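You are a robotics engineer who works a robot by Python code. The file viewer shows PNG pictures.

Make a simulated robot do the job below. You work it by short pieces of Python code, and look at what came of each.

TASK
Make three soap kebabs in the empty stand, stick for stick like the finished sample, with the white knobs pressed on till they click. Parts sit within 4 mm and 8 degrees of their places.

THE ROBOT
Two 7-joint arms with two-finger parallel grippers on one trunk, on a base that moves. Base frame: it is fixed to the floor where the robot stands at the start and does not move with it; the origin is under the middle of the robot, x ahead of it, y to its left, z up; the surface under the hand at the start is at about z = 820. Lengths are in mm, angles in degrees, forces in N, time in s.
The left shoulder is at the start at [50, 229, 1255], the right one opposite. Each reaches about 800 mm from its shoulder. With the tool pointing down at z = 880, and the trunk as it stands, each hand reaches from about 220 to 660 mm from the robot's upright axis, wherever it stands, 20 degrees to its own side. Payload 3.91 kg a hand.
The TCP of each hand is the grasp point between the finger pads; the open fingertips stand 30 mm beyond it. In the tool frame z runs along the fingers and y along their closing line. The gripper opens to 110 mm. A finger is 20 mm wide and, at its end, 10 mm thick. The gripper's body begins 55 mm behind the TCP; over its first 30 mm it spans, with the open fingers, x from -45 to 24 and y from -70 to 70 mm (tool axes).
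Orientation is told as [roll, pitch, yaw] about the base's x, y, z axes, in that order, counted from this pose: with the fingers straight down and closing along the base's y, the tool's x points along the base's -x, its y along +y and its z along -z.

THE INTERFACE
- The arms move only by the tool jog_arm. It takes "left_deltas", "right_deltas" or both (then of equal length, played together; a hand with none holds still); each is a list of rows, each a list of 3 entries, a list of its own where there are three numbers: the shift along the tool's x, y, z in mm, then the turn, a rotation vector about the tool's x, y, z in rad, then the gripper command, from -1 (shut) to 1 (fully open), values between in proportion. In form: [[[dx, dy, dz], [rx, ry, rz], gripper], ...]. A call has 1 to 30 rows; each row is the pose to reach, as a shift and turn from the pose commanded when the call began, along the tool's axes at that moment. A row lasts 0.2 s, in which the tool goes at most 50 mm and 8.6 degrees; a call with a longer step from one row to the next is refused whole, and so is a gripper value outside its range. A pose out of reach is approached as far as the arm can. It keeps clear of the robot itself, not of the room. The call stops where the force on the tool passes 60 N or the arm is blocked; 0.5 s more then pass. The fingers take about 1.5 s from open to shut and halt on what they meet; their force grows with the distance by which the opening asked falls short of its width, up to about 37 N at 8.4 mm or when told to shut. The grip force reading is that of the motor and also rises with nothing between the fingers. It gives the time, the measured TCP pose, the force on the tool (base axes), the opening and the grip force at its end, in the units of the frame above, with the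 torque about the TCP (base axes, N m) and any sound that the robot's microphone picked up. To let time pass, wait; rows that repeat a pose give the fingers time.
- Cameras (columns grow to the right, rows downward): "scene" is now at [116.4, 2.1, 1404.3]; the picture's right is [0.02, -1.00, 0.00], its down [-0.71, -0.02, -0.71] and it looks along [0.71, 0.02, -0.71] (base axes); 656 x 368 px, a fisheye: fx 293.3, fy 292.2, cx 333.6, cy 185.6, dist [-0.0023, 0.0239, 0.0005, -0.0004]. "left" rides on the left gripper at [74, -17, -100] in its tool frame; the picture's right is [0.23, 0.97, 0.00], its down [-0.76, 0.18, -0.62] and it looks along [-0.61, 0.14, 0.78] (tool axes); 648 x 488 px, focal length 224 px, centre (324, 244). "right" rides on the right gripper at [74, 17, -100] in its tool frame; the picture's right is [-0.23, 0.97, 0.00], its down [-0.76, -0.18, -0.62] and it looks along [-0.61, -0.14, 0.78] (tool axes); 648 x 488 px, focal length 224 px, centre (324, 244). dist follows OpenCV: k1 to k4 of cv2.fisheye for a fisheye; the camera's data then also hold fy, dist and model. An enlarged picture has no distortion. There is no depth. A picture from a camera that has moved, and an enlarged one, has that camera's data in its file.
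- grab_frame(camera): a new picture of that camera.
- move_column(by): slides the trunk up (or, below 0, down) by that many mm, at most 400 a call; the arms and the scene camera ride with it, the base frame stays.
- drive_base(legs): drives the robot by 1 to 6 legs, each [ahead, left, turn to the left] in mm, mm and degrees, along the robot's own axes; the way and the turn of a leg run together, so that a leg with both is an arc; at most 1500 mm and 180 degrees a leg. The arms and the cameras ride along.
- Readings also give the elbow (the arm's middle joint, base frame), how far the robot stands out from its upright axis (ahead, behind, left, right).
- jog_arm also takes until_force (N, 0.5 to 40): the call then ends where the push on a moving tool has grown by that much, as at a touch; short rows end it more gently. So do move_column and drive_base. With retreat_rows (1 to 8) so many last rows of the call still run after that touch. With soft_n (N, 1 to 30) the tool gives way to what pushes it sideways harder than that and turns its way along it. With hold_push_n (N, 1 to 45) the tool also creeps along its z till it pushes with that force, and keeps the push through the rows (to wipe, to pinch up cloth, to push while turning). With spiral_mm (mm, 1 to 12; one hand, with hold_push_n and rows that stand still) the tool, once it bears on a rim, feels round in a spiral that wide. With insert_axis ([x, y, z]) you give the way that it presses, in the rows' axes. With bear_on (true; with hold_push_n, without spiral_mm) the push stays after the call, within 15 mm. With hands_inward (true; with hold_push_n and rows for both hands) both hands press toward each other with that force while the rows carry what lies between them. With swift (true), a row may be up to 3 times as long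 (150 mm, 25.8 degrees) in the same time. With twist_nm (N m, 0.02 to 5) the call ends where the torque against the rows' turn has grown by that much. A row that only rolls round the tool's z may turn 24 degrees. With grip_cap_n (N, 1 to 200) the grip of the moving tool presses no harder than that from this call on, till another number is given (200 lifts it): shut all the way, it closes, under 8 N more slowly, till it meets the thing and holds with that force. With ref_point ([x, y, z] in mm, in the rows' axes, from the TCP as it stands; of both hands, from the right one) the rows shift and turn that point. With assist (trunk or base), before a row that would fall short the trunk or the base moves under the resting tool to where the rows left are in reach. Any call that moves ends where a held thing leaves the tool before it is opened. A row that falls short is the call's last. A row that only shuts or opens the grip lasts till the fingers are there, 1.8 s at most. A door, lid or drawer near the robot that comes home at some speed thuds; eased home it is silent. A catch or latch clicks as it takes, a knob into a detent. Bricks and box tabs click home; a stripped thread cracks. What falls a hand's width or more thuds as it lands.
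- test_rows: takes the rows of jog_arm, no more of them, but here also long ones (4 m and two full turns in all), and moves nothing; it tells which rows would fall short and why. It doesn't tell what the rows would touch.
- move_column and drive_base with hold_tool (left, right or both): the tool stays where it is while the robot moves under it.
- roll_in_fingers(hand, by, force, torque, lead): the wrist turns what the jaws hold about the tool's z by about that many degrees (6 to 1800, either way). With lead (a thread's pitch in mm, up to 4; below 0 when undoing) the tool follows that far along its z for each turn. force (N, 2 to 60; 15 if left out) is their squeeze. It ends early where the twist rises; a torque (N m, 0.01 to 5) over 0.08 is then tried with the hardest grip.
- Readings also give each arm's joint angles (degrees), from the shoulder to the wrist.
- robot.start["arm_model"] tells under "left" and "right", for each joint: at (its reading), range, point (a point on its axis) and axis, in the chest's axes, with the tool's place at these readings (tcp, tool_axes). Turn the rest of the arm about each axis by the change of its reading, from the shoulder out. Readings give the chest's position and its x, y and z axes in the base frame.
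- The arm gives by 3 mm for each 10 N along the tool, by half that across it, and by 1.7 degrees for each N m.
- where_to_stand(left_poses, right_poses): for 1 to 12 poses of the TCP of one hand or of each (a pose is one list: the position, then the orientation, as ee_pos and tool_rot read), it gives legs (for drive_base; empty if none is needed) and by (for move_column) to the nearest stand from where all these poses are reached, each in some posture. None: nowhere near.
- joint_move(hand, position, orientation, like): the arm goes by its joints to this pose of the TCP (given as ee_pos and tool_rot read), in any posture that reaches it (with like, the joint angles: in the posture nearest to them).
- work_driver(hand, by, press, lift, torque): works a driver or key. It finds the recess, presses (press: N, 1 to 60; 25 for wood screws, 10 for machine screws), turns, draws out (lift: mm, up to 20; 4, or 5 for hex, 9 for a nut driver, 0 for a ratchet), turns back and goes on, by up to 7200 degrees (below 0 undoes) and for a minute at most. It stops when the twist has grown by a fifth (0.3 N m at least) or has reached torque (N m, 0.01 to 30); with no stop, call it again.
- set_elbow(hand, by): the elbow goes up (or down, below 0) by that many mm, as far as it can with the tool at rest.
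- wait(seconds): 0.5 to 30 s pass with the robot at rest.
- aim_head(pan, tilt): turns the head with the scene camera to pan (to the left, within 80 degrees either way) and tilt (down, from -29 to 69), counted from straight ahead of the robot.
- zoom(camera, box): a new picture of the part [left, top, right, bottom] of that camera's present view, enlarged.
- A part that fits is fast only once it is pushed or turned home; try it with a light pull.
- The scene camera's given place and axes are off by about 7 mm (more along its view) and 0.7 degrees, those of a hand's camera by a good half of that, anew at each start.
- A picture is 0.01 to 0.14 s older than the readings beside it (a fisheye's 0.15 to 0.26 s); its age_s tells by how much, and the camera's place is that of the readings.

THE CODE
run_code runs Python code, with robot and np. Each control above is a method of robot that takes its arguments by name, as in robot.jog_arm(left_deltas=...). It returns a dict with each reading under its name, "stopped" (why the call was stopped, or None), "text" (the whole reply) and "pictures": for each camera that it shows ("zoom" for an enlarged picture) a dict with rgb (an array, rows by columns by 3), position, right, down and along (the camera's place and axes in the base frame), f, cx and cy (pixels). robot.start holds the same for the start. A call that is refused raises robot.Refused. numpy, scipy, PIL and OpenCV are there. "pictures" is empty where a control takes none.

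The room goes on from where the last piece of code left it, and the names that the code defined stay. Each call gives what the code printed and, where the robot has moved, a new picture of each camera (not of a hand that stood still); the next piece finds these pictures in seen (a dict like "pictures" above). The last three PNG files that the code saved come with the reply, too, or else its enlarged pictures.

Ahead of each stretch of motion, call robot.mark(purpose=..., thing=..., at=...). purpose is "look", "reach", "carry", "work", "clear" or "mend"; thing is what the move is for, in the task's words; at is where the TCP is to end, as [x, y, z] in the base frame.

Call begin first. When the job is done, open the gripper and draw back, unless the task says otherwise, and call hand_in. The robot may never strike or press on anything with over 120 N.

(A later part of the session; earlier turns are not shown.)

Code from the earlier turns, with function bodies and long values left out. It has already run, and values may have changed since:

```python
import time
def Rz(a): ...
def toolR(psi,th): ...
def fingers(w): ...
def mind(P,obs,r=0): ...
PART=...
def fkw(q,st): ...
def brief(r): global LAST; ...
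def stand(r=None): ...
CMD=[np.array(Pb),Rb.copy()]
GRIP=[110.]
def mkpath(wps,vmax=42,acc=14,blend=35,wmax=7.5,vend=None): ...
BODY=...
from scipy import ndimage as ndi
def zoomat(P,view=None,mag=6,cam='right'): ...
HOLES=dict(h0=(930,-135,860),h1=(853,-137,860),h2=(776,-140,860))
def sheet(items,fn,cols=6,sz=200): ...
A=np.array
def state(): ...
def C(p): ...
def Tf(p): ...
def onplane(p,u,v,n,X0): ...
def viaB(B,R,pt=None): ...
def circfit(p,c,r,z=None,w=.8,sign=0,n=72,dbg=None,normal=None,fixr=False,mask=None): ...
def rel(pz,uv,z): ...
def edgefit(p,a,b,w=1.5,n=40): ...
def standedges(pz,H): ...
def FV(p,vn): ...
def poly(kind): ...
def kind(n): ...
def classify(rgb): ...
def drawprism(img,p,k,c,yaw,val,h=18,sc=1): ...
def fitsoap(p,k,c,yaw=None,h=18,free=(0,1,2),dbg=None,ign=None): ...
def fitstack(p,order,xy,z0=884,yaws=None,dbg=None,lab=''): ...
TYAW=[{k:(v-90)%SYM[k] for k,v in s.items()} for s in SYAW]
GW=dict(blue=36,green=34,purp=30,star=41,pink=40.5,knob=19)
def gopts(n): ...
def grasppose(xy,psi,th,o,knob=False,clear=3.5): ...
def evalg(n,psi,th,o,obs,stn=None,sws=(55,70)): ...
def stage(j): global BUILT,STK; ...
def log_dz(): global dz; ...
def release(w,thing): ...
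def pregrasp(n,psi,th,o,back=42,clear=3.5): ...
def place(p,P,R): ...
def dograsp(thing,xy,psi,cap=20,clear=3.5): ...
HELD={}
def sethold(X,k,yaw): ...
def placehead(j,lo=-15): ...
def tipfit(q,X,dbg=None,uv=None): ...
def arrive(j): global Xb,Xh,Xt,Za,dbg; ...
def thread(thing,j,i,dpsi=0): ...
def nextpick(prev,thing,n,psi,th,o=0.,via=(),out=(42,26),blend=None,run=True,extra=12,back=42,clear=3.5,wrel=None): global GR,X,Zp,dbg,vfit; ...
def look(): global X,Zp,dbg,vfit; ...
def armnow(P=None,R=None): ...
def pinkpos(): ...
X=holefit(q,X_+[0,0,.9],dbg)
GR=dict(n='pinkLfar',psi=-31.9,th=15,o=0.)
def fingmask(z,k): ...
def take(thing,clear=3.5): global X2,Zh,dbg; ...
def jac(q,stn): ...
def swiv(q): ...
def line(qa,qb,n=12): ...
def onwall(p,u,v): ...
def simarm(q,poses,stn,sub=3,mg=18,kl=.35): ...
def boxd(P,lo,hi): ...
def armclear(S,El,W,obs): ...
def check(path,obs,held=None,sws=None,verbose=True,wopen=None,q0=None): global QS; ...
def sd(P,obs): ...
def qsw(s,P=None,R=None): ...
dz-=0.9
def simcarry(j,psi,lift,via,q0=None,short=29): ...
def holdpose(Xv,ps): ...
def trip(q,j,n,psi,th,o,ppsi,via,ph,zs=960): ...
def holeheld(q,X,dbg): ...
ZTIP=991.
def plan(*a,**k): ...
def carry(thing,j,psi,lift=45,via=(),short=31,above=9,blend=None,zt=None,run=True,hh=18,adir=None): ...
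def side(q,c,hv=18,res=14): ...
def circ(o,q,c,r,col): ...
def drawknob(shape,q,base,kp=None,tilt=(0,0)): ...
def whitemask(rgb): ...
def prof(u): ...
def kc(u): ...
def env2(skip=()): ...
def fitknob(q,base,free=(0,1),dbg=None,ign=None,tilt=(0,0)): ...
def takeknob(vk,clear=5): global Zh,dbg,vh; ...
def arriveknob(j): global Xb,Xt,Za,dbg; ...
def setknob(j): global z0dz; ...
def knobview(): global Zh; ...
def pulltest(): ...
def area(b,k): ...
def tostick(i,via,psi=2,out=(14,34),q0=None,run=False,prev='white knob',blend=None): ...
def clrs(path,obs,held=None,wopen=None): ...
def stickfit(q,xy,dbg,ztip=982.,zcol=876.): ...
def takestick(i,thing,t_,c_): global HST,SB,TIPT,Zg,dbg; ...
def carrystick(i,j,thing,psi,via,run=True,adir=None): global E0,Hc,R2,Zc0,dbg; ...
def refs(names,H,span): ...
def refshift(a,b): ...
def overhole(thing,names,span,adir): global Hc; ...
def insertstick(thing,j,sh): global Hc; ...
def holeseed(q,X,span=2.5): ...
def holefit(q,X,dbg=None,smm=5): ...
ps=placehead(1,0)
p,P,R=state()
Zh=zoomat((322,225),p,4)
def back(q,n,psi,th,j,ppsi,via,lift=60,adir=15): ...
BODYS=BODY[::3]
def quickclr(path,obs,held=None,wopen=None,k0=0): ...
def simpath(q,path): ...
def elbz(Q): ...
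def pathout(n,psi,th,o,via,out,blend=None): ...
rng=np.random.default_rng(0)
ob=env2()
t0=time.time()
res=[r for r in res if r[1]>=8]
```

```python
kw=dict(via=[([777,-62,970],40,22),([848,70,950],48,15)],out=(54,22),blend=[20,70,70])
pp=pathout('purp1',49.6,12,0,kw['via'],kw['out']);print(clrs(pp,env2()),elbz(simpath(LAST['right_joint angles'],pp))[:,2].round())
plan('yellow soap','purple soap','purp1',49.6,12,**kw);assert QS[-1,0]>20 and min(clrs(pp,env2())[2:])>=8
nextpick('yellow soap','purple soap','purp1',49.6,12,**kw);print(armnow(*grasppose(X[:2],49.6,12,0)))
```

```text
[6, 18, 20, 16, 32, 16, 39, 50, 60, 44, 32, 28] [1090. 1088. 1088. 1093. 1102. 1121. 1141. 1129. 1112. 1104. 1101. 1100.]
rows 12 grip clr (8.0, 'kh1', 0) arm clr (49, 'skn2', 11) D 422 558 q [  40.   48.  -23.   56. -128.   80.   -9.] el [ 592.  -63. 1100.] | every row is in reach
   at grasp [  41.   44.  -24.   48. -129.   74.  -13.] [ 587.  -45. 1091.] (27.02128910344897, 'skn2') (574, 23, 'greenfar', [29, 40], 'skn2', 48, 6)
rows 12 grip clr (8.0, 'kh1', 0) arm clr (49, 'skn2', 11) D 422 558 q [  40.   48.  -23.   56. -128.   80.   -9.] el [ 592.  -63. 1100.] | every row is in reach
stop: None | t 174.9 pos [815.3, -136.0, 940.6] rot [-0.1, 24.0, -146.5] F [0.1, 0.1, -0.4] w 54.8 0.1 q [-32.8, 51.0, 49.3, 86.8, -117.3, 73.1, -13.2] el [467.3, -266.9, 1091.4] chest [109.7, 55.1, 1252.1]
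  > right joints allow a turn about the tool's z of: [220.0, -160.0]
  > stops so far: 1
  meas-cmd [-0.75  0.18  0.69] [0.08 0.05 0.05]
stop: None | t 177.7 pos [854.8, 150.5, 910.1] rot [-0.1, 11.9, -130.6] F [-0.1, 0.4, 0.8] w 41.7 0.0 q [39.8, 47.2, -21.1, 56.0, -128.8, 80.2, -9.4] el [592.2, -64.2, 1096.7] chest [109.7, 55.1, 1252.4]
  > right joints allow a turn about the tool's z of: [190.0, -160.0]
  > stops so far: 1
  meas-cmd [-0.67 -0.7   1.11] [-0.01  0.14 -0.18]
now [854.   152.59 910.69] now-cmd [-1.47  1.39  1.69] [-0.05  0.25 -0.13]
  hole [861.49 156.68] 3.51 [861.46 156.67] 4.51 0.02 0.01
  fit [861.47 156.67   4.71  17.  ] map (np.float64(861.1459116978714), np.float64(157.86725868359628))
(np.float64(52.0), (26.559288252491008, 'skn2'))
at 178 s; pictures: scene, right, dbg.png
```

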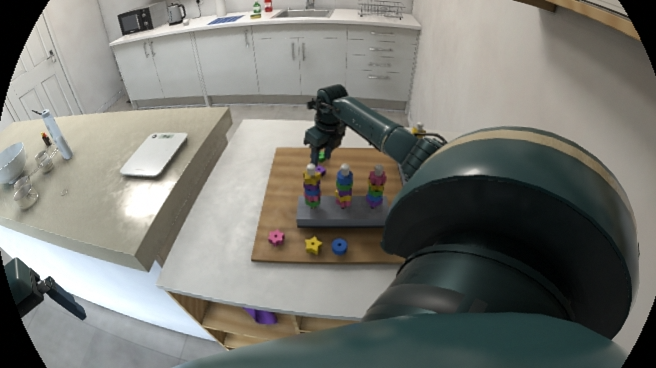

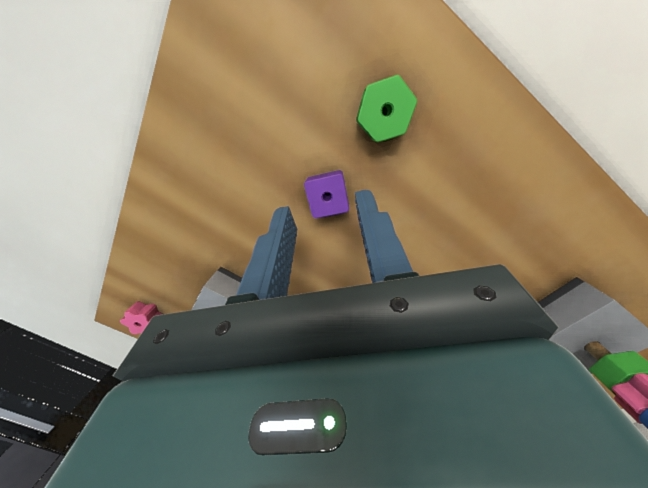

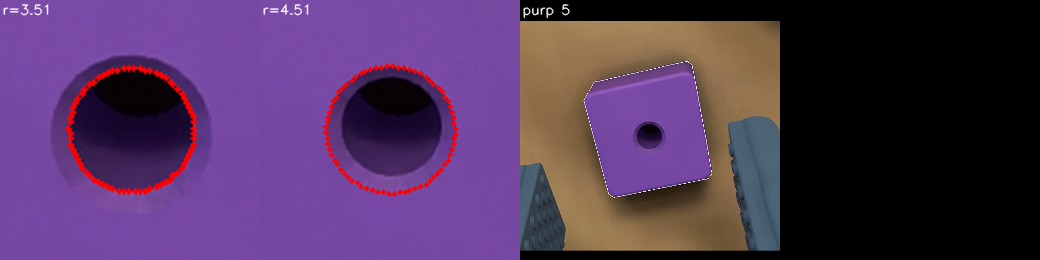

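```python
take('purple soap',clear=4);ps=placehead(1,0);print(ps)
def searchcarry(j,ps,vr,short=32,adirs=(-30,10),hh=18,N=250,lifts=(35,70),zmax=1200):
    res=[];ob=env2((GR['n'],));R=toolR(ps,HELD['th']);H=HOLES[f'h{j}']
    for it in range(N):
        lift=rng.uniform(*lifts);ad=rng.uniform(*adirs);via=[([rng.uniform(*r_) for r_ in v[:3]],rng.uniform(*v[3])) for v in vr]
        X_=A([H[0],H[1],ZTIP+hh+9])-Rz(ad)@[short,0,0]
        pp=mkpath([(CMD[0]+[0,0,lift],CMD[1],0)]+[holdpose(*v) for v in via]+[(X_-R@HELD['pt'],R,0)],acc=11,blend=[30]+[70]*len(via));Q=simpath(LAST['right_joint angles'],pp);E_=elbz(Q)
        if E_[:,2].max()>zmax: continue
        c=quickclr(pp,ob,HELD['pts'],GW[HELD['k']],1)
        if c[0]>=9: res.append((len(pp),round(c[0]),c[1],int(E_[:,2].max()),Q[-1].round().tolist(),round(lift),round(ad),[(np.round(v[0]).tolist(),round(v[1])) for v in via]))
    res.sort(key=lambda r:(r[0],r[3]));print(len(res))
    for r in res[:8]: print(r)
searchcarry(1,ps,[((780,880),(-50,60),(920,1020),(10,50))])
```

```text
rows 5 grip clr (22.3, 'greenfar', 4) arm clr (26, 'skn2', 4) D 559 575 q [  40.   44.  -22.   47. -130.   74.  -13.] el [ 586.  -44. 1090.] | every row is in reach
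stop: None | t 180.0 pos [858.5, 154.1, 868.0] rot [-0.1, 12.0, -130.6] F [0.8, -0.7, -0.7] w 30.4 18.2 q [40.5, 43.8, -22.7, 47.7, -129.6, 73.8, -12.9] el [587.9, -46.8, 1089.3] chest [109.7, 55.1, 1252.3]
  > right joints allow a turn about the tool's z of: [200.0, -160.0]
  > stops so far: 1
  meas-cmd [-0.15  0.76  1.38] [ 0.06  0.07 -0.33]
now [858.39 154.27 868.27] now-cmd [-0.26  0.93  1.66] [ 0.01  0.14 -0.12]
  hole [861.46 156.5 ] 3.52 [861.43 156.48] 4.5 0.02 0.01
  yaw 4.705577167762514 held at [ 0.5   0.1  17.89] width 30.4
12.546766582237495
164
(12, 12, 'knh1', 1149, [-32.0, 60.0, 55.0, 95.0, -119.0, 98.0, 18.0], 46, -10, [([783.0, 11.0, 967.0], 19)])
(12, 12, 'knh1', 1150, [-32.0, 62.0, 53.0, 94.0, -118.0, 97.0, 20.0], 54, -28, [([781.0, 2.0, 946.0], 25)])
(12, 11, 'knh1', 1152, [-33.0, 63.0, 53.0, 94.0, -117.0, 96.0, 20.0], 41, -29, [([803.0, -14.0, 929.0], 24)])
(12, 11, 'knh1', 1152, [-32.0, 61.0, 55.0, 95.0, -118.0, 98.0, 19.0], 44, -16, [([786.0, 42.0, 933.0], 36)])
(12, 11, 'knh1', 1153, [-32.0, 61.0, 54.0, 95.0, -119.0, 98.0, 19.0], 39, -15, [([797.0, 6.0, 957.0], 23)])
(12, 11, 'knh1', 1153, [-32.0, 61.0, 55.0, 95.0, -118.0, 98.0, 18.0], 38, -11, [([804.0, -13.0, 960.0], 18)])
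(12, 12, 'knh1', 1153, [-28.0, 61.0, 52.0, 94.0, -120.0, 99.0, 19.0], 40, -30, [([817.0, 15.0, 983.0], 18)])
(12, 11, 'knh1', 1154, [-32.0, 60.0, 55.0, 95.0, -119.0, 98.0, 18.0], 53, -6, [([791.0, -36.0, 976.0], 18)])
at 180 s; pictures: scene, right, dbg.png
```

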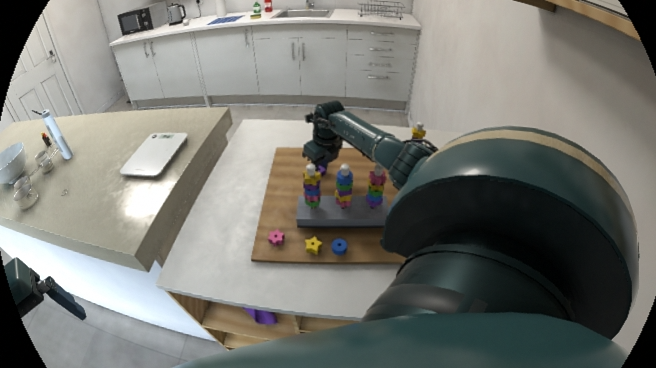

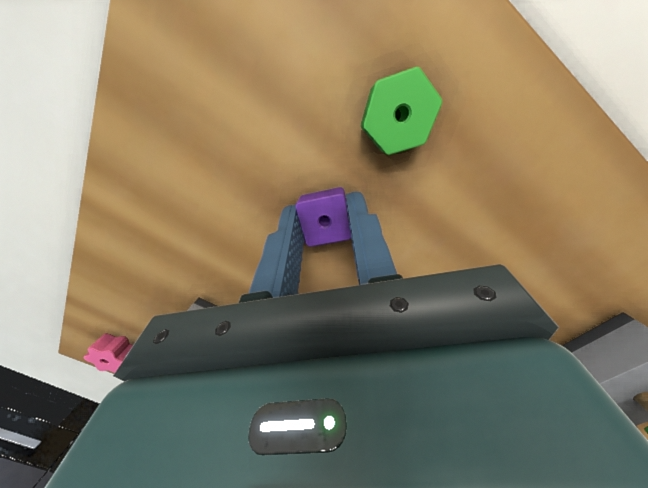

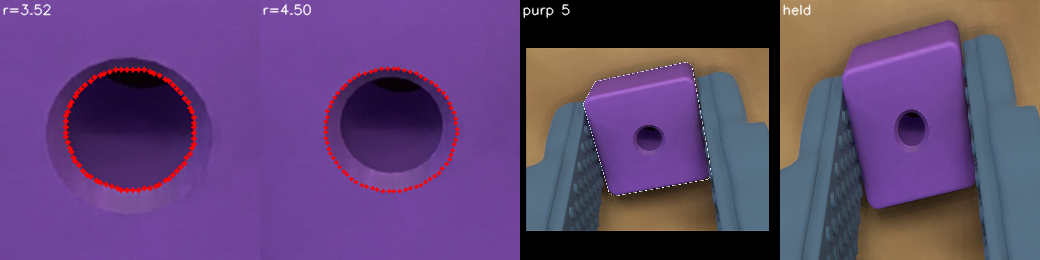

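```python
r=carry('purple soap',1,ps,lift=45,via=[([812,10,972],20)],short=32,adir=-25);arrive(1)
```

```text
rows 12 grip clr (11.7, 'knh1', 11) arm clr (31, 'skn2', 0) D 444 572 q [ -29.   61.   53.   94. -119.   99.   19.] el [ 507. -261. 1127.] | every row is in reach
stop: None | t 182.9 pos [796.8, -115.6, 1037.0] rot [-0.1, 12.0, -167.4] F [-0.5, -0.5, -0.3] w 30.6 18.0 q [-26.4, 60.0, 52.2, 94.2, -120.9, 100.4, 17.6] el [509.1, -259.3, 1119.0] chest [109.8, 55.1, 1252.0]
  > right joints allow a turn about the tool's z of: [160.0, -190.0]
  > stops so far: 1
  meas-cmd [ 0.56 -0.94  1.6 ] [0.1  0.02 0.07]
now [ 796.12 -115.41 1038.03] now-cmd [-0.12 -0.75  2.63] [0.1  0.28 0.26]
  hole [ 800.31 -113.81 1017.73] 4.51 0.02
  bottom-top [-0.12 -0.01] 0.11
  slip [-0.06  0.03 -0.27]
  tip [ 828.31 -127.4 ] 1.57 [ 828.19 -127.37] 2.86 0.02 0.05
  tip-hole0 [-1.06 -0.03]
at 183 s; pictures: scene, right, dbg.png
```

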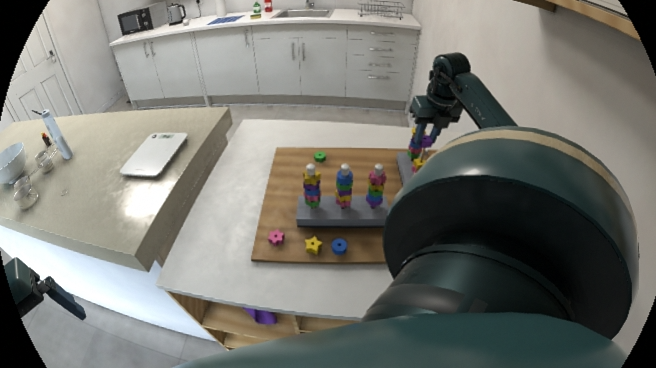

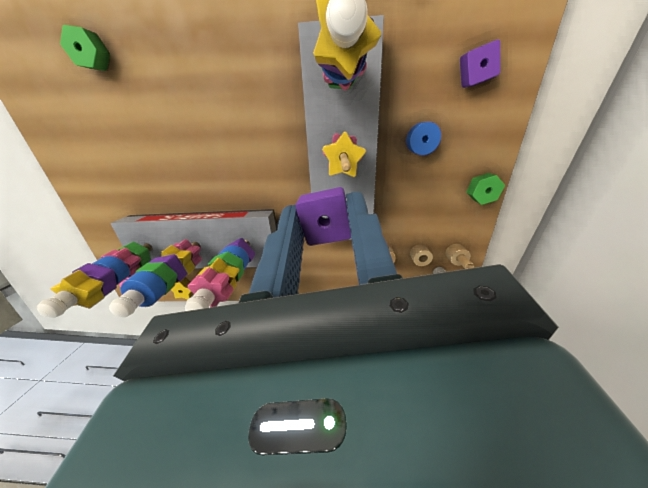

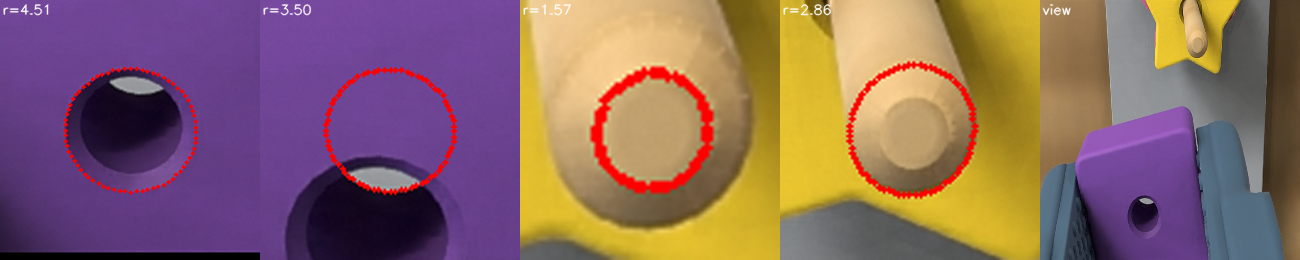

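```python
ok=thread('purple soap',1,2);p,P,R=state();Zh=zoomat((322,225),p,4);sheet([(Zh['rgb'],'')],'dbg.png',1,400)
for th in (22,25,28,31): print(th,evalg('greenfar',23,th,0,env2(('greenfar',)),sws=(45,60)))
def searchout(n,psi,th,o,vr,outs=((40,58),(0,50)),N=250,zmax=1200,cmin=9):
    res=[];ob=env2()
    for it in range(N):
        out=(rng.uniform(*outs[0]),rng.uniform(*outs[1]));via=[([rng.uniform(*r_) for r_ in v[:3]],rng.uniform(*v[3]),rng.uniform(*v[4])) for v in vr]
        pp=pathout(n,psi,th,o,via,out);Q=simpath(LAST['right_joint angles'],pp);E_=elbz(Q)
        if E_[:,2].max()>zmax: continue
        c=quickclr(pp,ob,k0=2)
        if c[0]>=cmin: res.append((len(pp),round(c[0]),c[1],int(E_[:,2].max()),Q[-1].round().tolist(),np.round(out).tolist(),[(np.round(v[0]).tolist(),round(v[1]),round(v[2])) for v in via]))
    res.sort(key=lambda r:(r[0],-r[1]));print(len(res))
    for r in res[:8]: print(r)
searchout('greenfar',23,27,0,[((775,810),(-80,-40),(950,1000),(10,35),(12,25)),((850,900),(30,90),(930,980),(15,35),(18,27))])
```

```text
rows 22 grip clr (40.4, 'kh0', 13) arm clr (125, 'wall', 1) D 448 486 q [ -26.   60.   41.   82. -121.   85.   14.] el [ 510. -253. 1117.] | every row is in reach
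stop: None | t 188.7 pos [825.1, -127.9, 959.1] rot [-0.1, 12.0, -167.3] F [-0.3, -0.2, 1.0] w 30.6 17.8 q [-24.2, 59.1, 41.1, 82.4, -122.3, 86.5, 12.5] el [508.8, -250.6, 1111.9] chest [109.6, 55.1, 1252.1]
  > right joints allow a turn about the tool's z of: [180.0, -190.0]
  > stops so far: 1
  meas-cmd [0.74 0.34 2.03] [0.1  0.02 0.17]
  soap top 941.4 seat 941.0
now [ 824.7  -129.41  959.84] now-cmd [ 0.35 -1.17  2.78] [0.06 0.08 0.28]
22 (603, 122, 'sk0', [34, 39], 'skn1', 37, 5)
25 (595, 114, 'sk0', [24, 32], 'skn1', 34, 5)
28 (588, 106, 'sk0', [16, 26], 'skn1', 32, 5)
31 (581, 99, 'sk0', [10, 18], 'skn2', 29, 5)
129
(12, 22, 'knh1', 1115, [39.0, 43.0, -16.0, 51.0, -143.0, 65.0, 15.0], [45.0, 32.0], [([783.0, -59.0, 997.0], 14, 21), ([860.0, 44.0, 933.0], 31, 18)])
(12, 21, 'knh1', 1119, [40.0, 44.0, -16.0, 51.0, -143.0, 64.0, 15.0], [44.0, 33.0], [([782.0, -51.0, 988.0], 18, 16), ([863.0, 78.0, 939.0], 32, 21)])
(12, 20, 'knh1', 1128, [40.0, 44.0, -17.0, 51.0, -143.0, 64.0, 15.0], [42.0, 32.0], [([778.0, -42.0, 992.0], 28, 12), ([874.0, 44.0, 949.0], 26, 25)])
(12, 20, 'knh1', 1123, [40.0, 44.0, -17.0, 51.0, -143.0, 64.0, 15.0], [49.0, 35.0], [([802.0, -51.0, 997.0], 17, 22), ([893.0, 42.0, 940.0], 25, 19)])
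(12, 19, 'knh1', 1113, [40.0, 44.0, -17.0, 51.0, -143.0, 64.0, 15.0], [45.0, 36.0], [([792.0, -50.0, 988.0], 15, 20), ([852.0, 88.0, 959.0], 21, 26)])
(12, 18, 'kh1', 1121, [40.0, 44.0, -17.0, 51.0, -143.0, 64.0, 15.0], [48.0, 30.0], [([801.0, -66.0, 990.0], 13, 16), ([853.0, 35.0, 958.0], 21, 22)])
(12, 18, 'kh1', 1121, [40.0, 44.0, -17.0, 51.0, -143.0, 64.0, 15.0], [49.0, 22.0], [([796.0, -65.0, 998.0], 21, 23), ([864.0, 31.0, 961.0], 28, 21)])
(12, 18, 'kh1', 1119, [39.0, 44.0, -16.0, 51.0, -143.0, 65.0, 15.0], [48.0, 36.0], [([785.0, -71.0, 984.0], 11, 23), ([854.0, 31.0, 959.0], 31, 19)])
at 189 s; pictures: scene, right, dbg.png
```

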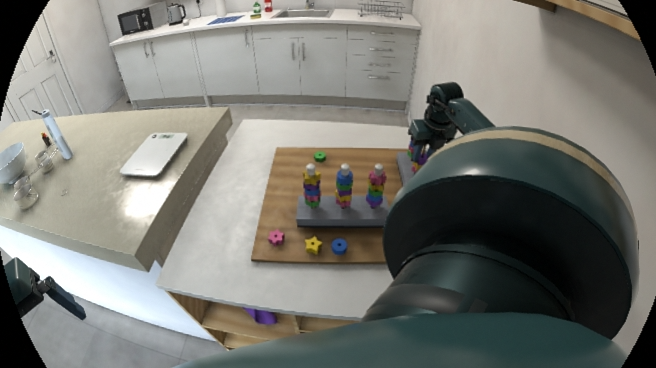

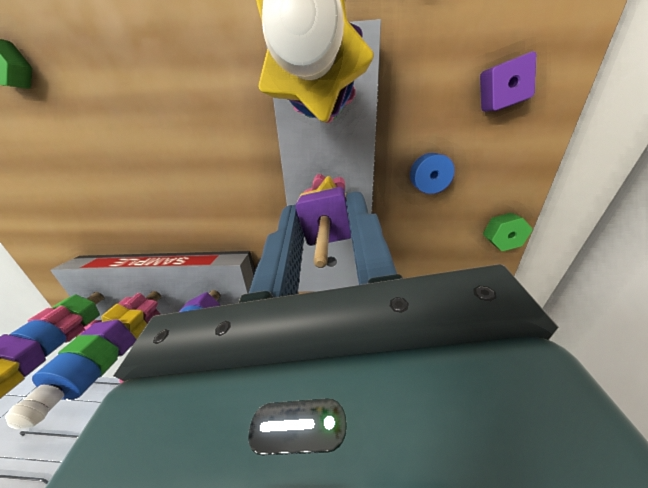

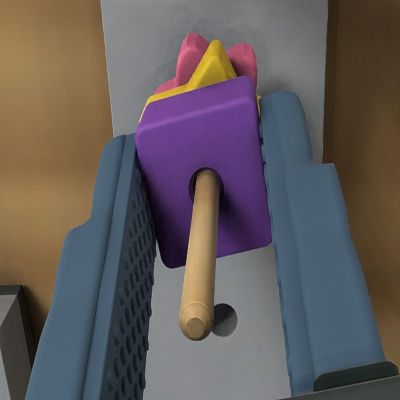

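```python
r=robot.grab_frame(camera='scene')
from PIL import Image
Image.fromarray(r['pictures']['scene']['rgb']).resize((1312,736)).save('s.png')
r=robot.grab_frame(camera='right')
Image.fromarray(r['pictures']['right']['rgb']).save('r.png')
x=plan('purple soap','green soap','greenfar',23,27, via=[([785,-55,990],16,19),([862,55,942],27,22)], out=(45,32), blend=[20,70,70])
print(QS.round())
```

```text
rows 12 grip clr (7.8, 'kh1', 0) arm clr (35, 'skn2', 11) D 421 567 q [  39.   43.  -16.   51. -143.   65.   15.] el [ 585.  -47. 1088.] | every row is in reach
   at grasp [  44.   39.  -17.   38. -144.   56.   10.] [ 584.  -18. 1088.] (17.894956919103805, 'skn1') (590, 109, 'sk0', [25, 34], 'skn1', 40, 5)
[[ -26.   58.   44.   85. -123.   88.   13.]
 [ -30.   55.   49.   91. -123.   92.   14.]
 [ -30.   54.   50.   98. -124.   93.   18.]
 [ -26.   56.   43.  101. -126.   89.   23.]
 [ -21.   59.   33.   98. -126.   84.   24.]
 [ -11.   63.   20.   92. -125.   79.   23.]
 [   3.   63.    6.   84. -126.   75.   20.]
 [  15.   58.   -3.   76. -129.   73.   16.]
 [  25.   53.   -9.   68. -135.   71.   16.]
 [  33.   48.  -13.   60. -140.   68.   16.]
 [  38.   45.  -15.   54. -142.   66.   15.]
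 [  39.   43.  -16.   51. -143.   65.   15.]]
at 189 s; pictures: scene, s.png, r.png
```

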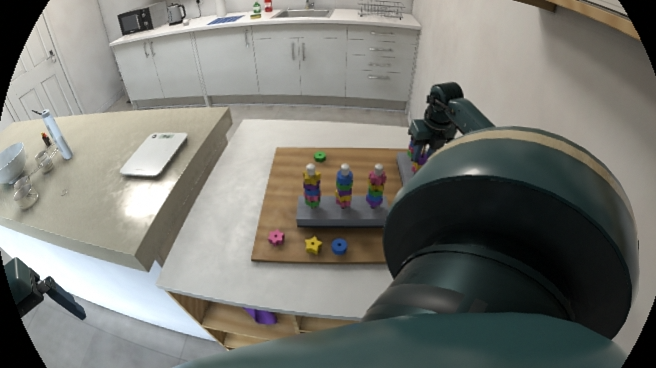

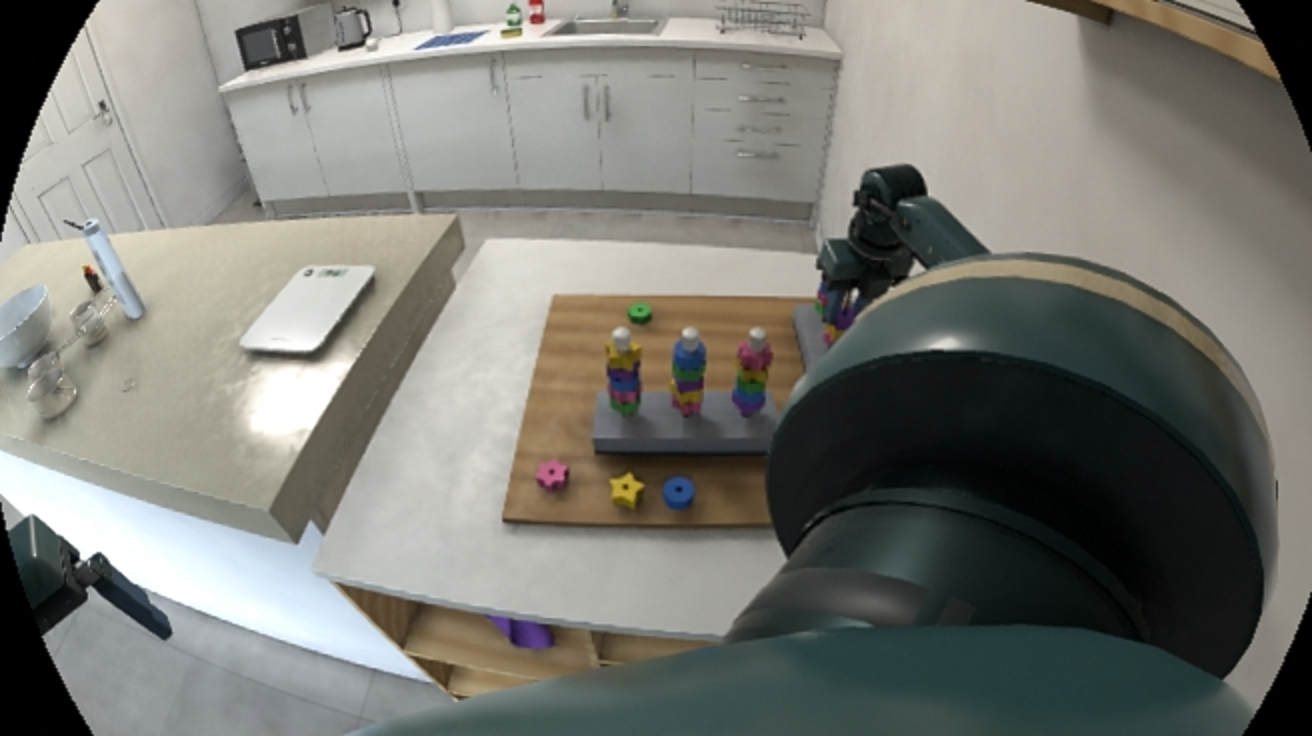

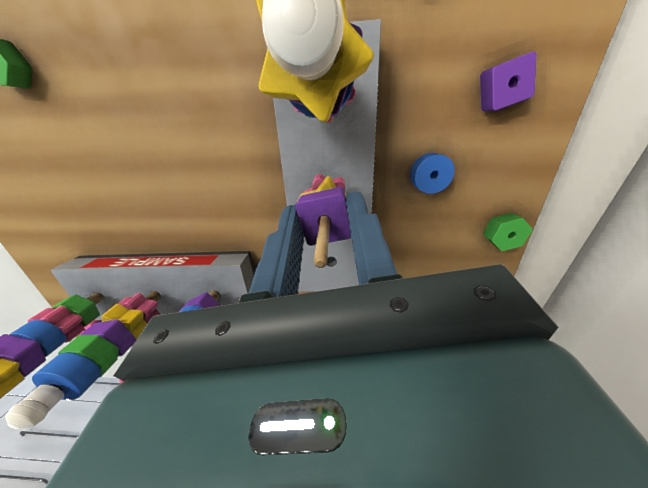

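```python
nextpick('purple soap','green soap','greenfar',23,27, via=[([785,-55,990],16,19),([862,55,942],27,22)], out=(45,32), blend=[20,70,70],clear=4)
print(armnow())
```

```text
rows 12 grip clr (7.8, 'kh1', 0) arm clr (35, 'skn2', 11) D 421 567 q [  39.   43.  -16.   51. -143.   65.   15.] el [ 585.  -47. 1088.] | every row is in reach
stop: None | t 189.3 pos [825.0, -127.8, 959.1] rot [0.0, 11.9, -167.3] F [0.3, 0.5, -1.0] w 42.4 0.1 q [-24.2, 59.1, 41.1, 82.4, -122.3, 86.5, 12.5] el [508.8, -250.6, 1111.9] chest [109.7, 55.1, 1252.0]
  > right joints allow a turn about the tool's z of: [180.0, -190.0]
  > stops so far: 1
  meas-cmd [0.64 0.44 2.03] [-0.02  0.1   0.15]
stop: None | t 192.7 pos [913.3, 154.7, 909.5] rot [0.1, 26.8, -156.9] F [-0.8, -1.3, -0.5] w 46.4 0.2 q [39.7, 43.8, -16.8, 51.6, -143.0, 64.8, 15.4] el [585.9, -45.2, 1089.4] chest [109.7, 55.1, 1252.3]
  > right joints allow a turn about the tool's z of: [170.0, -200.0]
  > stops so far: 1
  meas-cmd [-0.76  0.7   1.09] [-0.16  0.15  0.05]
now [911.93 154.81 911.04] now-cmd [-2.14  0.82  2.63] [-0.21  0.29 -0.1 ]
  hole [931.95 160.73] 3.51 [931.94 160.73] 4.52 0.03 0.02
  fit [931.94 160.73  23.4   17.  ] map (np.float64(931.8626966222846), np.float64(161.55265987355946))
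(np.float64(46.0), (36.9884004182523, 'skn2'))
at 193 s; pictures: scene, right, dbg.png
```

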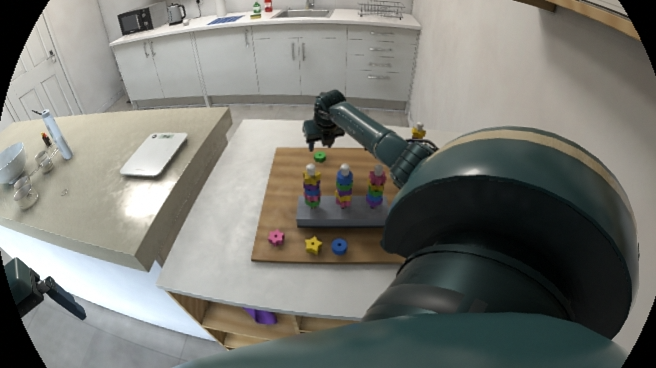

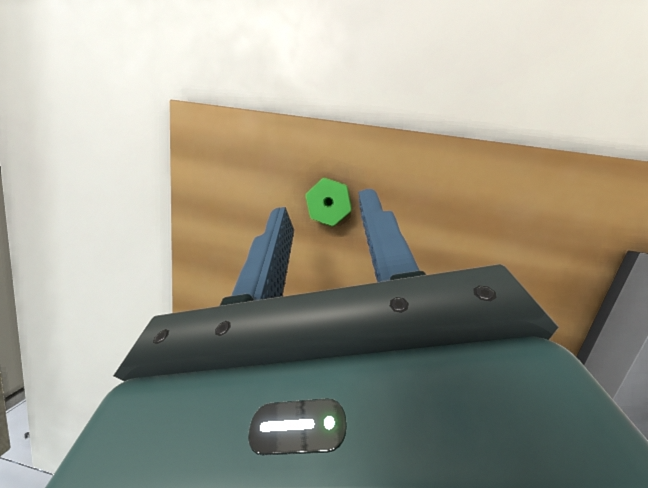

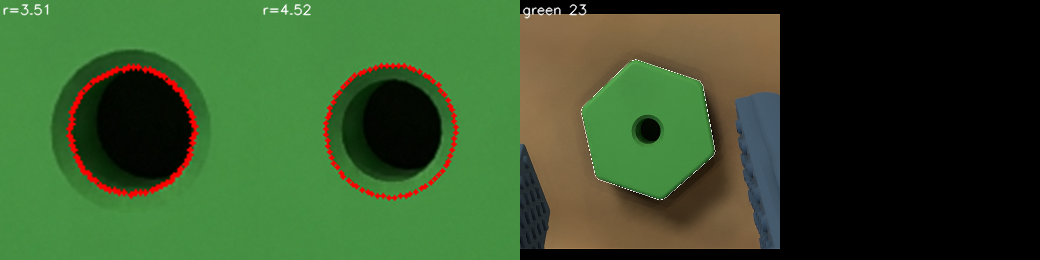

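```python
take('green soap',clear=4)
ps=placehead(1,-15);print(ps)
searchcarry(1,ps,[((820,900),(20,110),(900,1010),(5,30)),((780,830),(-90,-30),(990,1030),(0,20))],short=32,adirs=(-70,10),N=250,lifts=(30,70))
```

```text
rows 5 grip clr (106.4, 'sk0', 0) arm clr (18, 'skn1', 4) D 569 590 q [  44.   39.  -18.   38. -143.   56.    9.] el [ 585.  -19. 1089.] | every row is in reach
stop: None | t 195.3 pos [922.2, 155.8, 867.3] rot [0.3, 27.1, -156.3] F [-0.1, 0.2, -0.4] w 34.1 17.2 q [43.1, 39.9, -18.6, 38.7, -142.9, 56.0, 9.9] el [585.3, -24.1, 1086.7] chest [109.8, 55.1, 1252.3]
  > right joints allow a turn about the tool's z of: [170.0, -190.0]
  > stops so far: 1
  meas-cmd [-1.   -1.14  0.82] [-0.2  -0.2   0.12]
now [922.79 155.57 868.68] now-cmd [-0.41 -1.36  2.2 ] [-0.25 -0.06  0.02]
  hole [933.02 161.13] 3.52 [933.   161.12] 4.52 0.02 0.01
  yaw 23.55526050875566 held at [ 1.92  0.06 19.72] width 34.1
2.8900519912443414
233
(12, 12, 'knh1', 1122, [-29.0, 55.0, 51.0, 104.0, -132.0, 89.0, 32.0], 38, -67, [([860.0, 90.0, 957.0], 7), ([825.0, -38.0, 996.0], 4)])
(12, 12, 'knh1', 1127, [-29.0, 55.0, 51.0, 104.0, -132.0, 89.0, 32.0], 39, -69, [([849.0, 39.0, 952.0], 5), ([828.0, -36.0, 1017.0], 7)])
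(12, 11, 'knh1', 1128, [-32.0, 53.0, 54.0, 107.0, -132.0, 90.0, 32.0], 33, -40, [([860.0, 69.0, 932.0], 9), ([817.0, -63.0, 1021.0], 6)])
(12, 11, 'knh1', 1128, [-31.0, 55.0, 52.0, 105.0, -131.0, 88.0, 33.0], 32, -61, [([846.0, 48.0, 946.0], 13), ([828.0, -55.0, 1008.0], 8)])
(12, 12, 'knh1', 1129, [-31.0, 56.0, 52.0, 104.0, -131.0, 88.0, 33.0], 40, -66, [([871.0, 79.0, 918.0], 15), ([804.0, -88.0, 1029.0], 2)])
(12, 12, 'knh1', 1130, [-29.0, 55.0, 51.0, 104.0, -132.0, 89.0, 32.0], 44, -68, [([873.0, 81.0, 960.0], 15), ([814.0, -78.0, 1022.0], 2)])
(12, 11, 'knh1', 1132, [-29.0, 54.0, 52.0, 105.0, -132.0, 89.0, 32.0], 44, -63, [([871.0, 63.0, 976.0], 12), ([820.0, -34.0, 1005.0], 9)])
(12, 12, 'knh1', 1133, [-32.0, 55.0, 53.0, 106.0, -131.0, 88.0, 33.0], 49, -55, [([864.0, 62.0, 935.0], 23), ([822.0, -50.0, 1006.0], 11)])
at 195 s; pictures: scene, right, dbg.png
```

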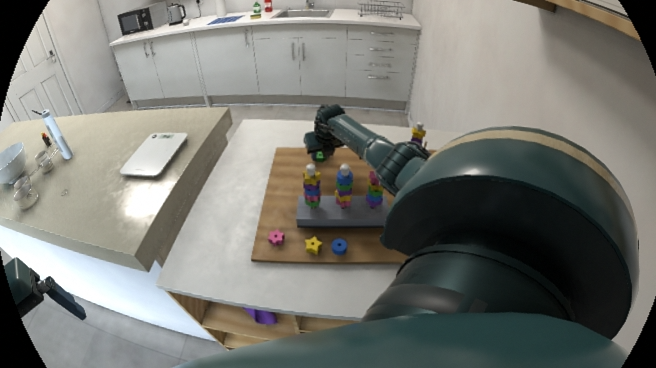

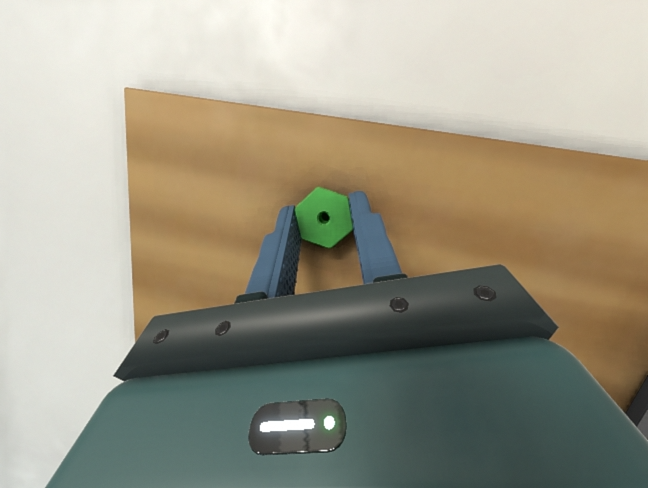

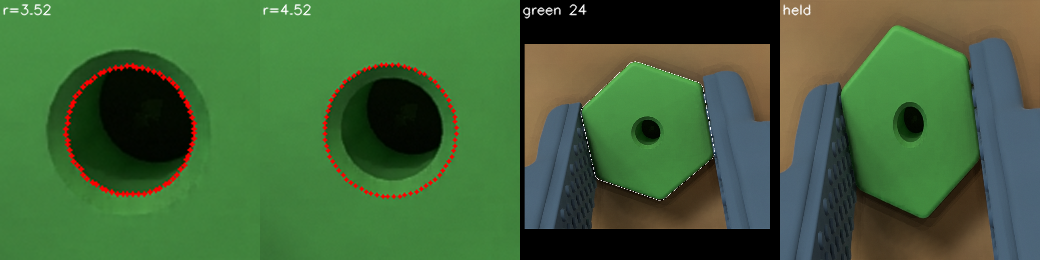

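```python
kw=dict(lift=38,via=[([862,65,940],12),([812,-62,1016],5)],short=32,adir=-25)
pp=carry('green soap',1,ps,run=False,**kw);print(QS.round());print(elbz(QS).round()[:,2]);print(clrs(pp,env2(),HELD['pts'],34))
carry('green soap',1,ps,**kw);arrive(1)
```

```text
rows 13 grip clr (11.5, 'knh1', 12) arm clr (24, 'skn1', 0) D 392 587 q [ -33.   52.   56.  108. -132.   90.   31.] el [ 468. -270. 1096.] | every row is in reach
[[  43.   40.  -18.   40. -143.   57.   10.]
 [  43.   42.  -18.   44. -143.   60.   12.]
 [  37.   46.  -16.   55. -142.   66.   18.]
 [  28.   51.  -12.   68. -141.   70.   26.]
 [  19.   56.   -7.   79. -139.   73.   33.]
 [   8.   61.   -1.   87. -136.   75.   39.]
 [  -4.   65.   10.   94. -133.   76.   43.]
 [ -17.   65.   25.   99. -131.   79.   42.]
 [ -24.   61.   37.  103. -132.   84.   40.]
 [ -29.   57.   46.  106. -132.   88.   36.]
 [ -31.   54.   52.  107. -132.   89.   33.]
 [ -33.   52.   55.  108. -132.   90.   31.]
 [ -33.   52.   56.  108. -132.   90.   31.]]
[1090. 1092. 1088. 1087. 1093. 1107. 1124. 1127. 1118. 1108. 1101. 1097. 1096.]
[111, 114, 105, 85, 69, 62, 55, 48, 58, 34, 20, 12, 12]
rows 13 grip clr (11.5, 'knh1', 12) arm clr (24, 'skn1', 0) D 392 587 q [ -33.   52.   56.  108. -132.   90.   31.] el [ 468. -270. 1096.] | every row is in reach
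stop: None | t 198.9 pos [790.3, -114.4, 1035.9] rot [-0.3, 27.3, -177.2] F [-0.3, 0.4, 0.6] w 34.1 17.8 q [-30.2, 50.3, 55.8, 107.8, -133.2, 91.4, 28.9] el [468.4, -268.4, 1084.5] chest [109.8, 55.1, 1252.4]
  > right joints allow a turn about the tool's z of: [170.0, -210.0]
  > stops so far: 1
  meas-cmd [ 0.6  -0.08  1.2 ] [ 0.28 -0.29  0.05]
now [ 790.02 -113.61 1037.39] now-cmd [0.32 0.71 2.69] [ 0.31 -0.12  0.09]
  hole [ 800.43 -113.87 1018.19] 4.51 0.01
  bottom-top [-0.07  0.16] 0.02
  slip [ 0.07 -0.03  0.19]
  tip [ 828.26 -128.4 ] 1.57 [ 828.27 -128.39] 2.97 0.02 0.02
  tip-hole0 [-1.1  -1.04]
at 199 s; pictures: scene, right, dbg.png
```

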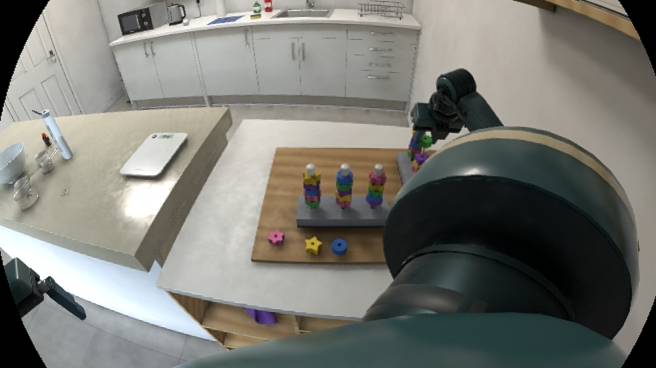

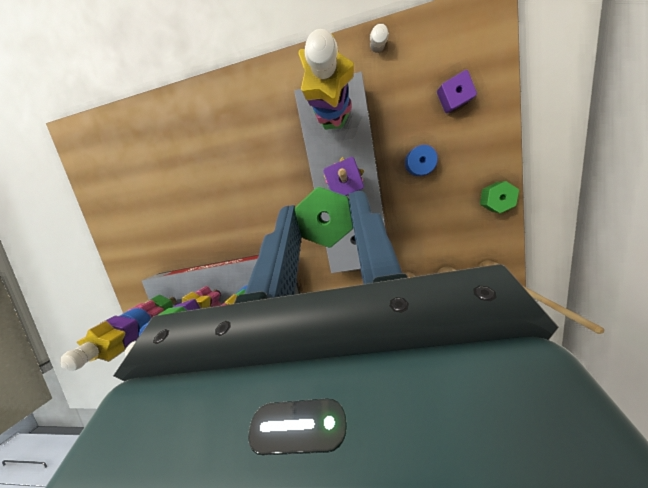

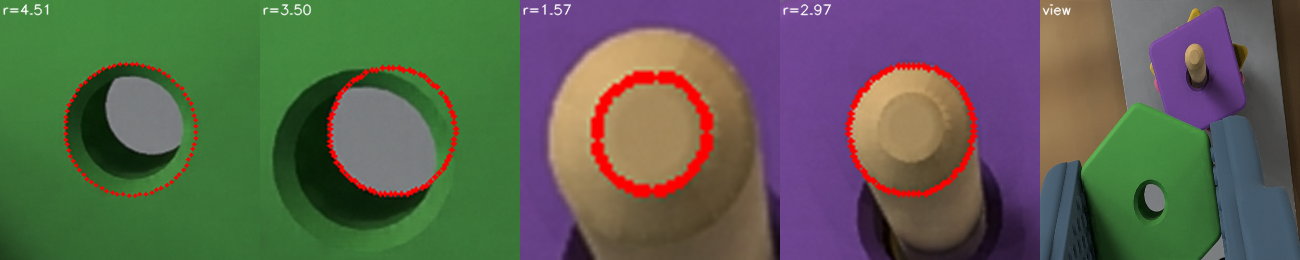

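```python
ok=thread('green soap',1,3);print(ok)
for n,pss,ths in (('blueR',(0,10,20,30,40),(12,20,28,32)),('blueN',(50,60,70,80),(12,20,26))):
    for psi in pss:
        for th in ths: print(n,psi,th,evalg(n,psi,th,0,env2((n,))))
```

```text
rows 19 grip clr (45.0, 'kh0', 13) arm clr (117, 'wall', 0) D 396 433 q [ -29.   49.   49.   97. -136.   80.   25.] el [ 466. -258. 1078.] | every row is in reach
stop: None | t 204.1 pos [816.7, -129.9, 975.3] rot [-0.2, 27.3, -177.0] F [-0.6, -0.7, 0.7] w 34.1 17.5 q [-28.9, 48.9, 49.1, 97.6, -135.7, 80.0, 24.9] el [463.6, -257.2, 1077.4] chest [109.6, 55.1, 1252.4]
  > right joints allow a turn about the tool's z of: [170.0, -210.0]
  > stops so far: 1
  meas-cmd [-0.91 -0.89  0.99] [ 0.19 -0.29  0.2 ]
  soap top 958.8 seat 959.0
True
blueR 0 12 (548, 17, 'kh1', [71, 75], 'st2', 40, 1)
blueR 0 20 (526, 17, 'kh1', [62, 65], 'st2', 34, 1)
blueR 0 28 (508, 17, 'kh1', [55, 56], 'st2', 30, 1)
blueR 0 32 (501, 18, 'kh1', [53, 53], 'st2', 28, 1)
blueR 10 12 (551, 18, 'kh1', [68, 72], 'st2', 40, 1)
blueR 10 20 (531, 19, 'kh1', [56, 60], 'st2', 33, 1)
blueR 10 28 (516, 22, 'stand', [45, 47], 'st2', 29, 1)
blueR 10 32 (509, 22, 'stand', [40, 41], 'st2', 28, 1)
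blueR 20 12 (555, 18, 'kh1', [66, 70], 'st2', 40, 1)
blueR 20 20 (539, 22, 'stand', [52, 56], 'st2', 34, 1)
blueR 20 28 (526, 23, 'stand', [37, 40], 'st2', 29, 1)
blueR 20 32 (521, 24, 'stand', [30, 32], 'st2', 28, 1)
blueR 30 12 (560, 23, 'stand', [65, 69], 'st2', 41, 1)
blueR 30 20 (548, 24, 'stand', [49, 53], 'st2', 34, 1)
blueR 30 28 (538, 24, 'stand', [32, 36], 'st2', 30, 1)
blueR 30 32 (535, 24, 'stand', [23, 27], 'st2', 29, 1)
blueR 40 12 (566, 26, 'stand', [64, 69], 'st2', 43, 1)
blueR 40 20 (558, 25, 'stand', [48, 53], 'st2', 36, 1)
blueR 40 28 (553, 25, 'stand', [30, 35], 'st2', 32, 1)
blueR 40 32 (551, 25, 'stand', [20, 25], 'st2', 31, 1)
blueN 50 12 (332, 18, 'starL.2', [98, 98], 'skn1', 22, 4)
blueN 50 20 (317, 17, 'starL.2', [114, 114], 'sk2', 19, 4)
blueN 50 26 (310, 17, 'starL.2', [121, 112], 'sk2', 15, 5)
blueN 60 12 (336, 21, 'sk0', [93, 93], 'skn1', 23, 4)
blueN 60 20 (323, 22, 'starL.2', [104, 104], 'sk2', 20, 4)
blueN 60 26 (318, 22, 'starL.2', [109, 109], 'sk2', 19, 4)
blueN 70 12 (340, 21, 'sk1', [88, 88], 'skn1', 24, 4)
blueN 70 20 (331, 26, 'sstand', [94, 94], 'skn2', 22, 4)
blueN 70 26 (328, 26, 'sstand', [96, 96], 'sk2', 21, 4)
blueN 80 12 (345, 19, 'sk1', [82, 82], 'skn1', 25, 4)
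blueN 80 20 (339, 22, 'sk1', [82, 82], 'skn2', 24, 4)
blueN 80 26 (339, 25, 'sstand', [83, 83], 'sk2', 24, 4)
at 204 s; pictures: scene, right
```

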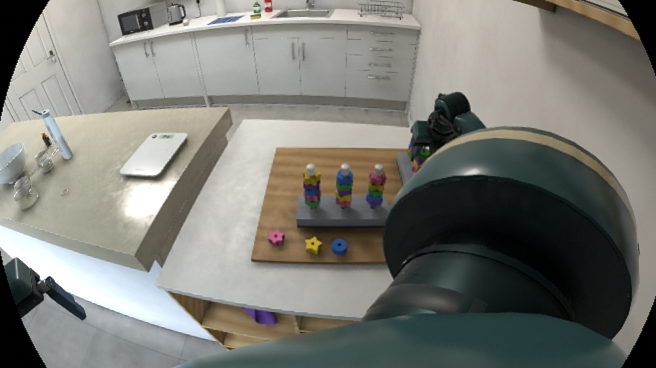

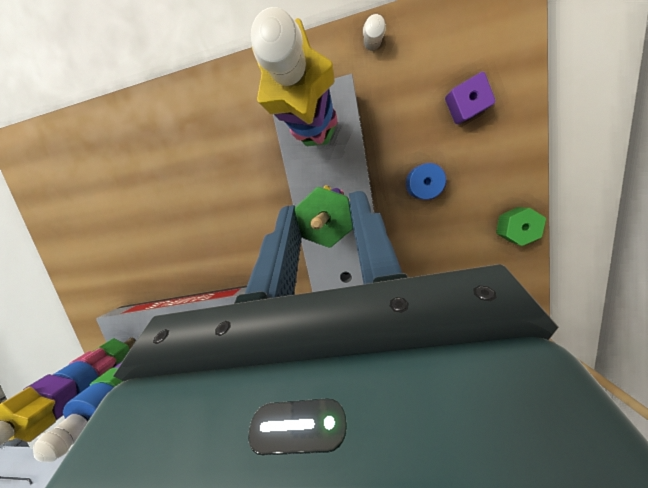

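```python
searchout('blueR',25,22,0,[((770,820),(-240,-190),(940,1000),(5,25),(22,27))],outs=((35,55),(0,40)),N=200)
```

```text
134
(7, 11, 'kh1', 1091, [-33.0, 50.0, 54.0, 71.0, -117.0, 70.0, -22.0], [37.0, 9.0], [([779.0, -197.0, 959.0], 12, 27)])
(8, 23, 'kh1', 1089, [-33.0, 50.0, 55.0, 71.0, -117.0, 71.0, -22.0], [54.0, 21.0], [([775.0, -199.0, 987.0], 13, 26)])
(8, 22, 'kh1', 1087, [-32.0, 50.0, 55.0, 71.0, -118.0, 71.0, -22.0], [46.0, 25.0], [([775.0, -199.0, 990.0], 16, 23)])
(8, 22, 'kh1', 1089, [-33.0, 50.0, 55.0, 71.0, -117.0, 71.0, -22.0], [52.0, 15.0], [([775.0, -192.0, 994.0], 17, 26)])
(8, 22, 'kh1', 1087, [-32.0, 50.0, 55.0, 71.0, -118.0, 71.0, -22.0], [49.0, 34.0], [([780.0, -216.0, 966.0], 10, 22)])
(8, 22, 'kh1', 1088, [-33.0, 50.0, 55.0, 71.0, -117.0, 71.0, -22.0], [52.0, 17.0], [([780.0, -218.0, 999.0], 11, 26)])
(8, 21, 'kh1', 1088, [-33.0, 50.0, 55.0, 71.0, -117.0, 71.0, -22.0], [51.0, 24.0], [([775.0, -210.0, 980.0], 11, 25)])
(8, 20, 'kh1', 1094, [-32.0, 50.0, 55.0, 71.0, -118.0, 72.0, -23.0], [43.0, 34.0], [([812.0, -219.0, 999.0], 14, 22)])
at 204 s; pictures: none, as the robot has not moved
```

```python
kw=dict(via=[([778,-200,980],14,25)],out=(50,20),blend=[25,60])
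plan('green soap','blue soap','blueR',25,22,**kw)
nextpick('green soap','blue soap','blueR',25,22,clear=4,**kw)
```

```text
rows 8 grip clr (7.0, 'kh1', 0) arm clr (73, 'st2', 7) D 395 520 q [ -33.   50.   55.   71. -117.   71.  -22.] el [ 462. -269. 1089.] | every row is in reach
   at grasp [ -27.   50.   48.   64. -118.   65.  -25.] [ 471. -255. 1079.] (47.31079997540353, 'st2') (540, 24, 'stand', [46, 51], 'st2', 33, 1)
rows 8 grip clr (7.0, 'kh1', 0) arm clr (73, 'st2', 7) D 395 520 q [ -33.   50.   55.   71. -117.   71.  -22.] el [ 462. -269. 1089.] | every row is in reach
stop: None | t 204.7 pos [818.5, -129.9, 973.9] rot [-0.2, 26.8, -177.0] F [0.2, 0.7, 0.1] w 46.3 0.1 q [-28.7, 49.2, 48.9, 97.2, -135.4, 80.3, 24.8] el [468.7, -258.1, 1081.1] chest [109.7, 55.1, 1252.4]
  > right joints allow a turn about the tool's z of: [170.0, -210.0]
  > stops so far: 1
  meas-cmd [ 0.89 -0.89 -0.41] [0.17 0.21 0.2 ]
stop: None | t 206.6 pos [825.6, -233.4, 909.7] rot [0.2, 21.8, -154.8] F [-0.2, 0.5, 0.7] w 48.0 0.0 q [-33.6, 50.2, 54.6, 71.6, -117.0, 70.8, -21.7] el [462.1, -269.5, 1093.2] chest [109.8, 55.1, 1252.4]
  > right joints allow a turn about the tool's z of: [220.0, -150.0]
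  > stops so far: 1
  meas-cmd [-1.64  0.83  0.61] [-0.25  0.1   0.13]
now [ 827.14 -234.28  911.78] now-cmd [-0.1  -0.05  2.69] [-0.34  0.19  0.18]
  hole [ 842.77 -227.58] 3.5 [ 842.76 -227.61] 4.52 0.02 0.02
  fit None map (np.float64(841.6312638466183), np.float64(-227.51456949047144))
at 207 s; pictures: scene, right, dbg.png
```

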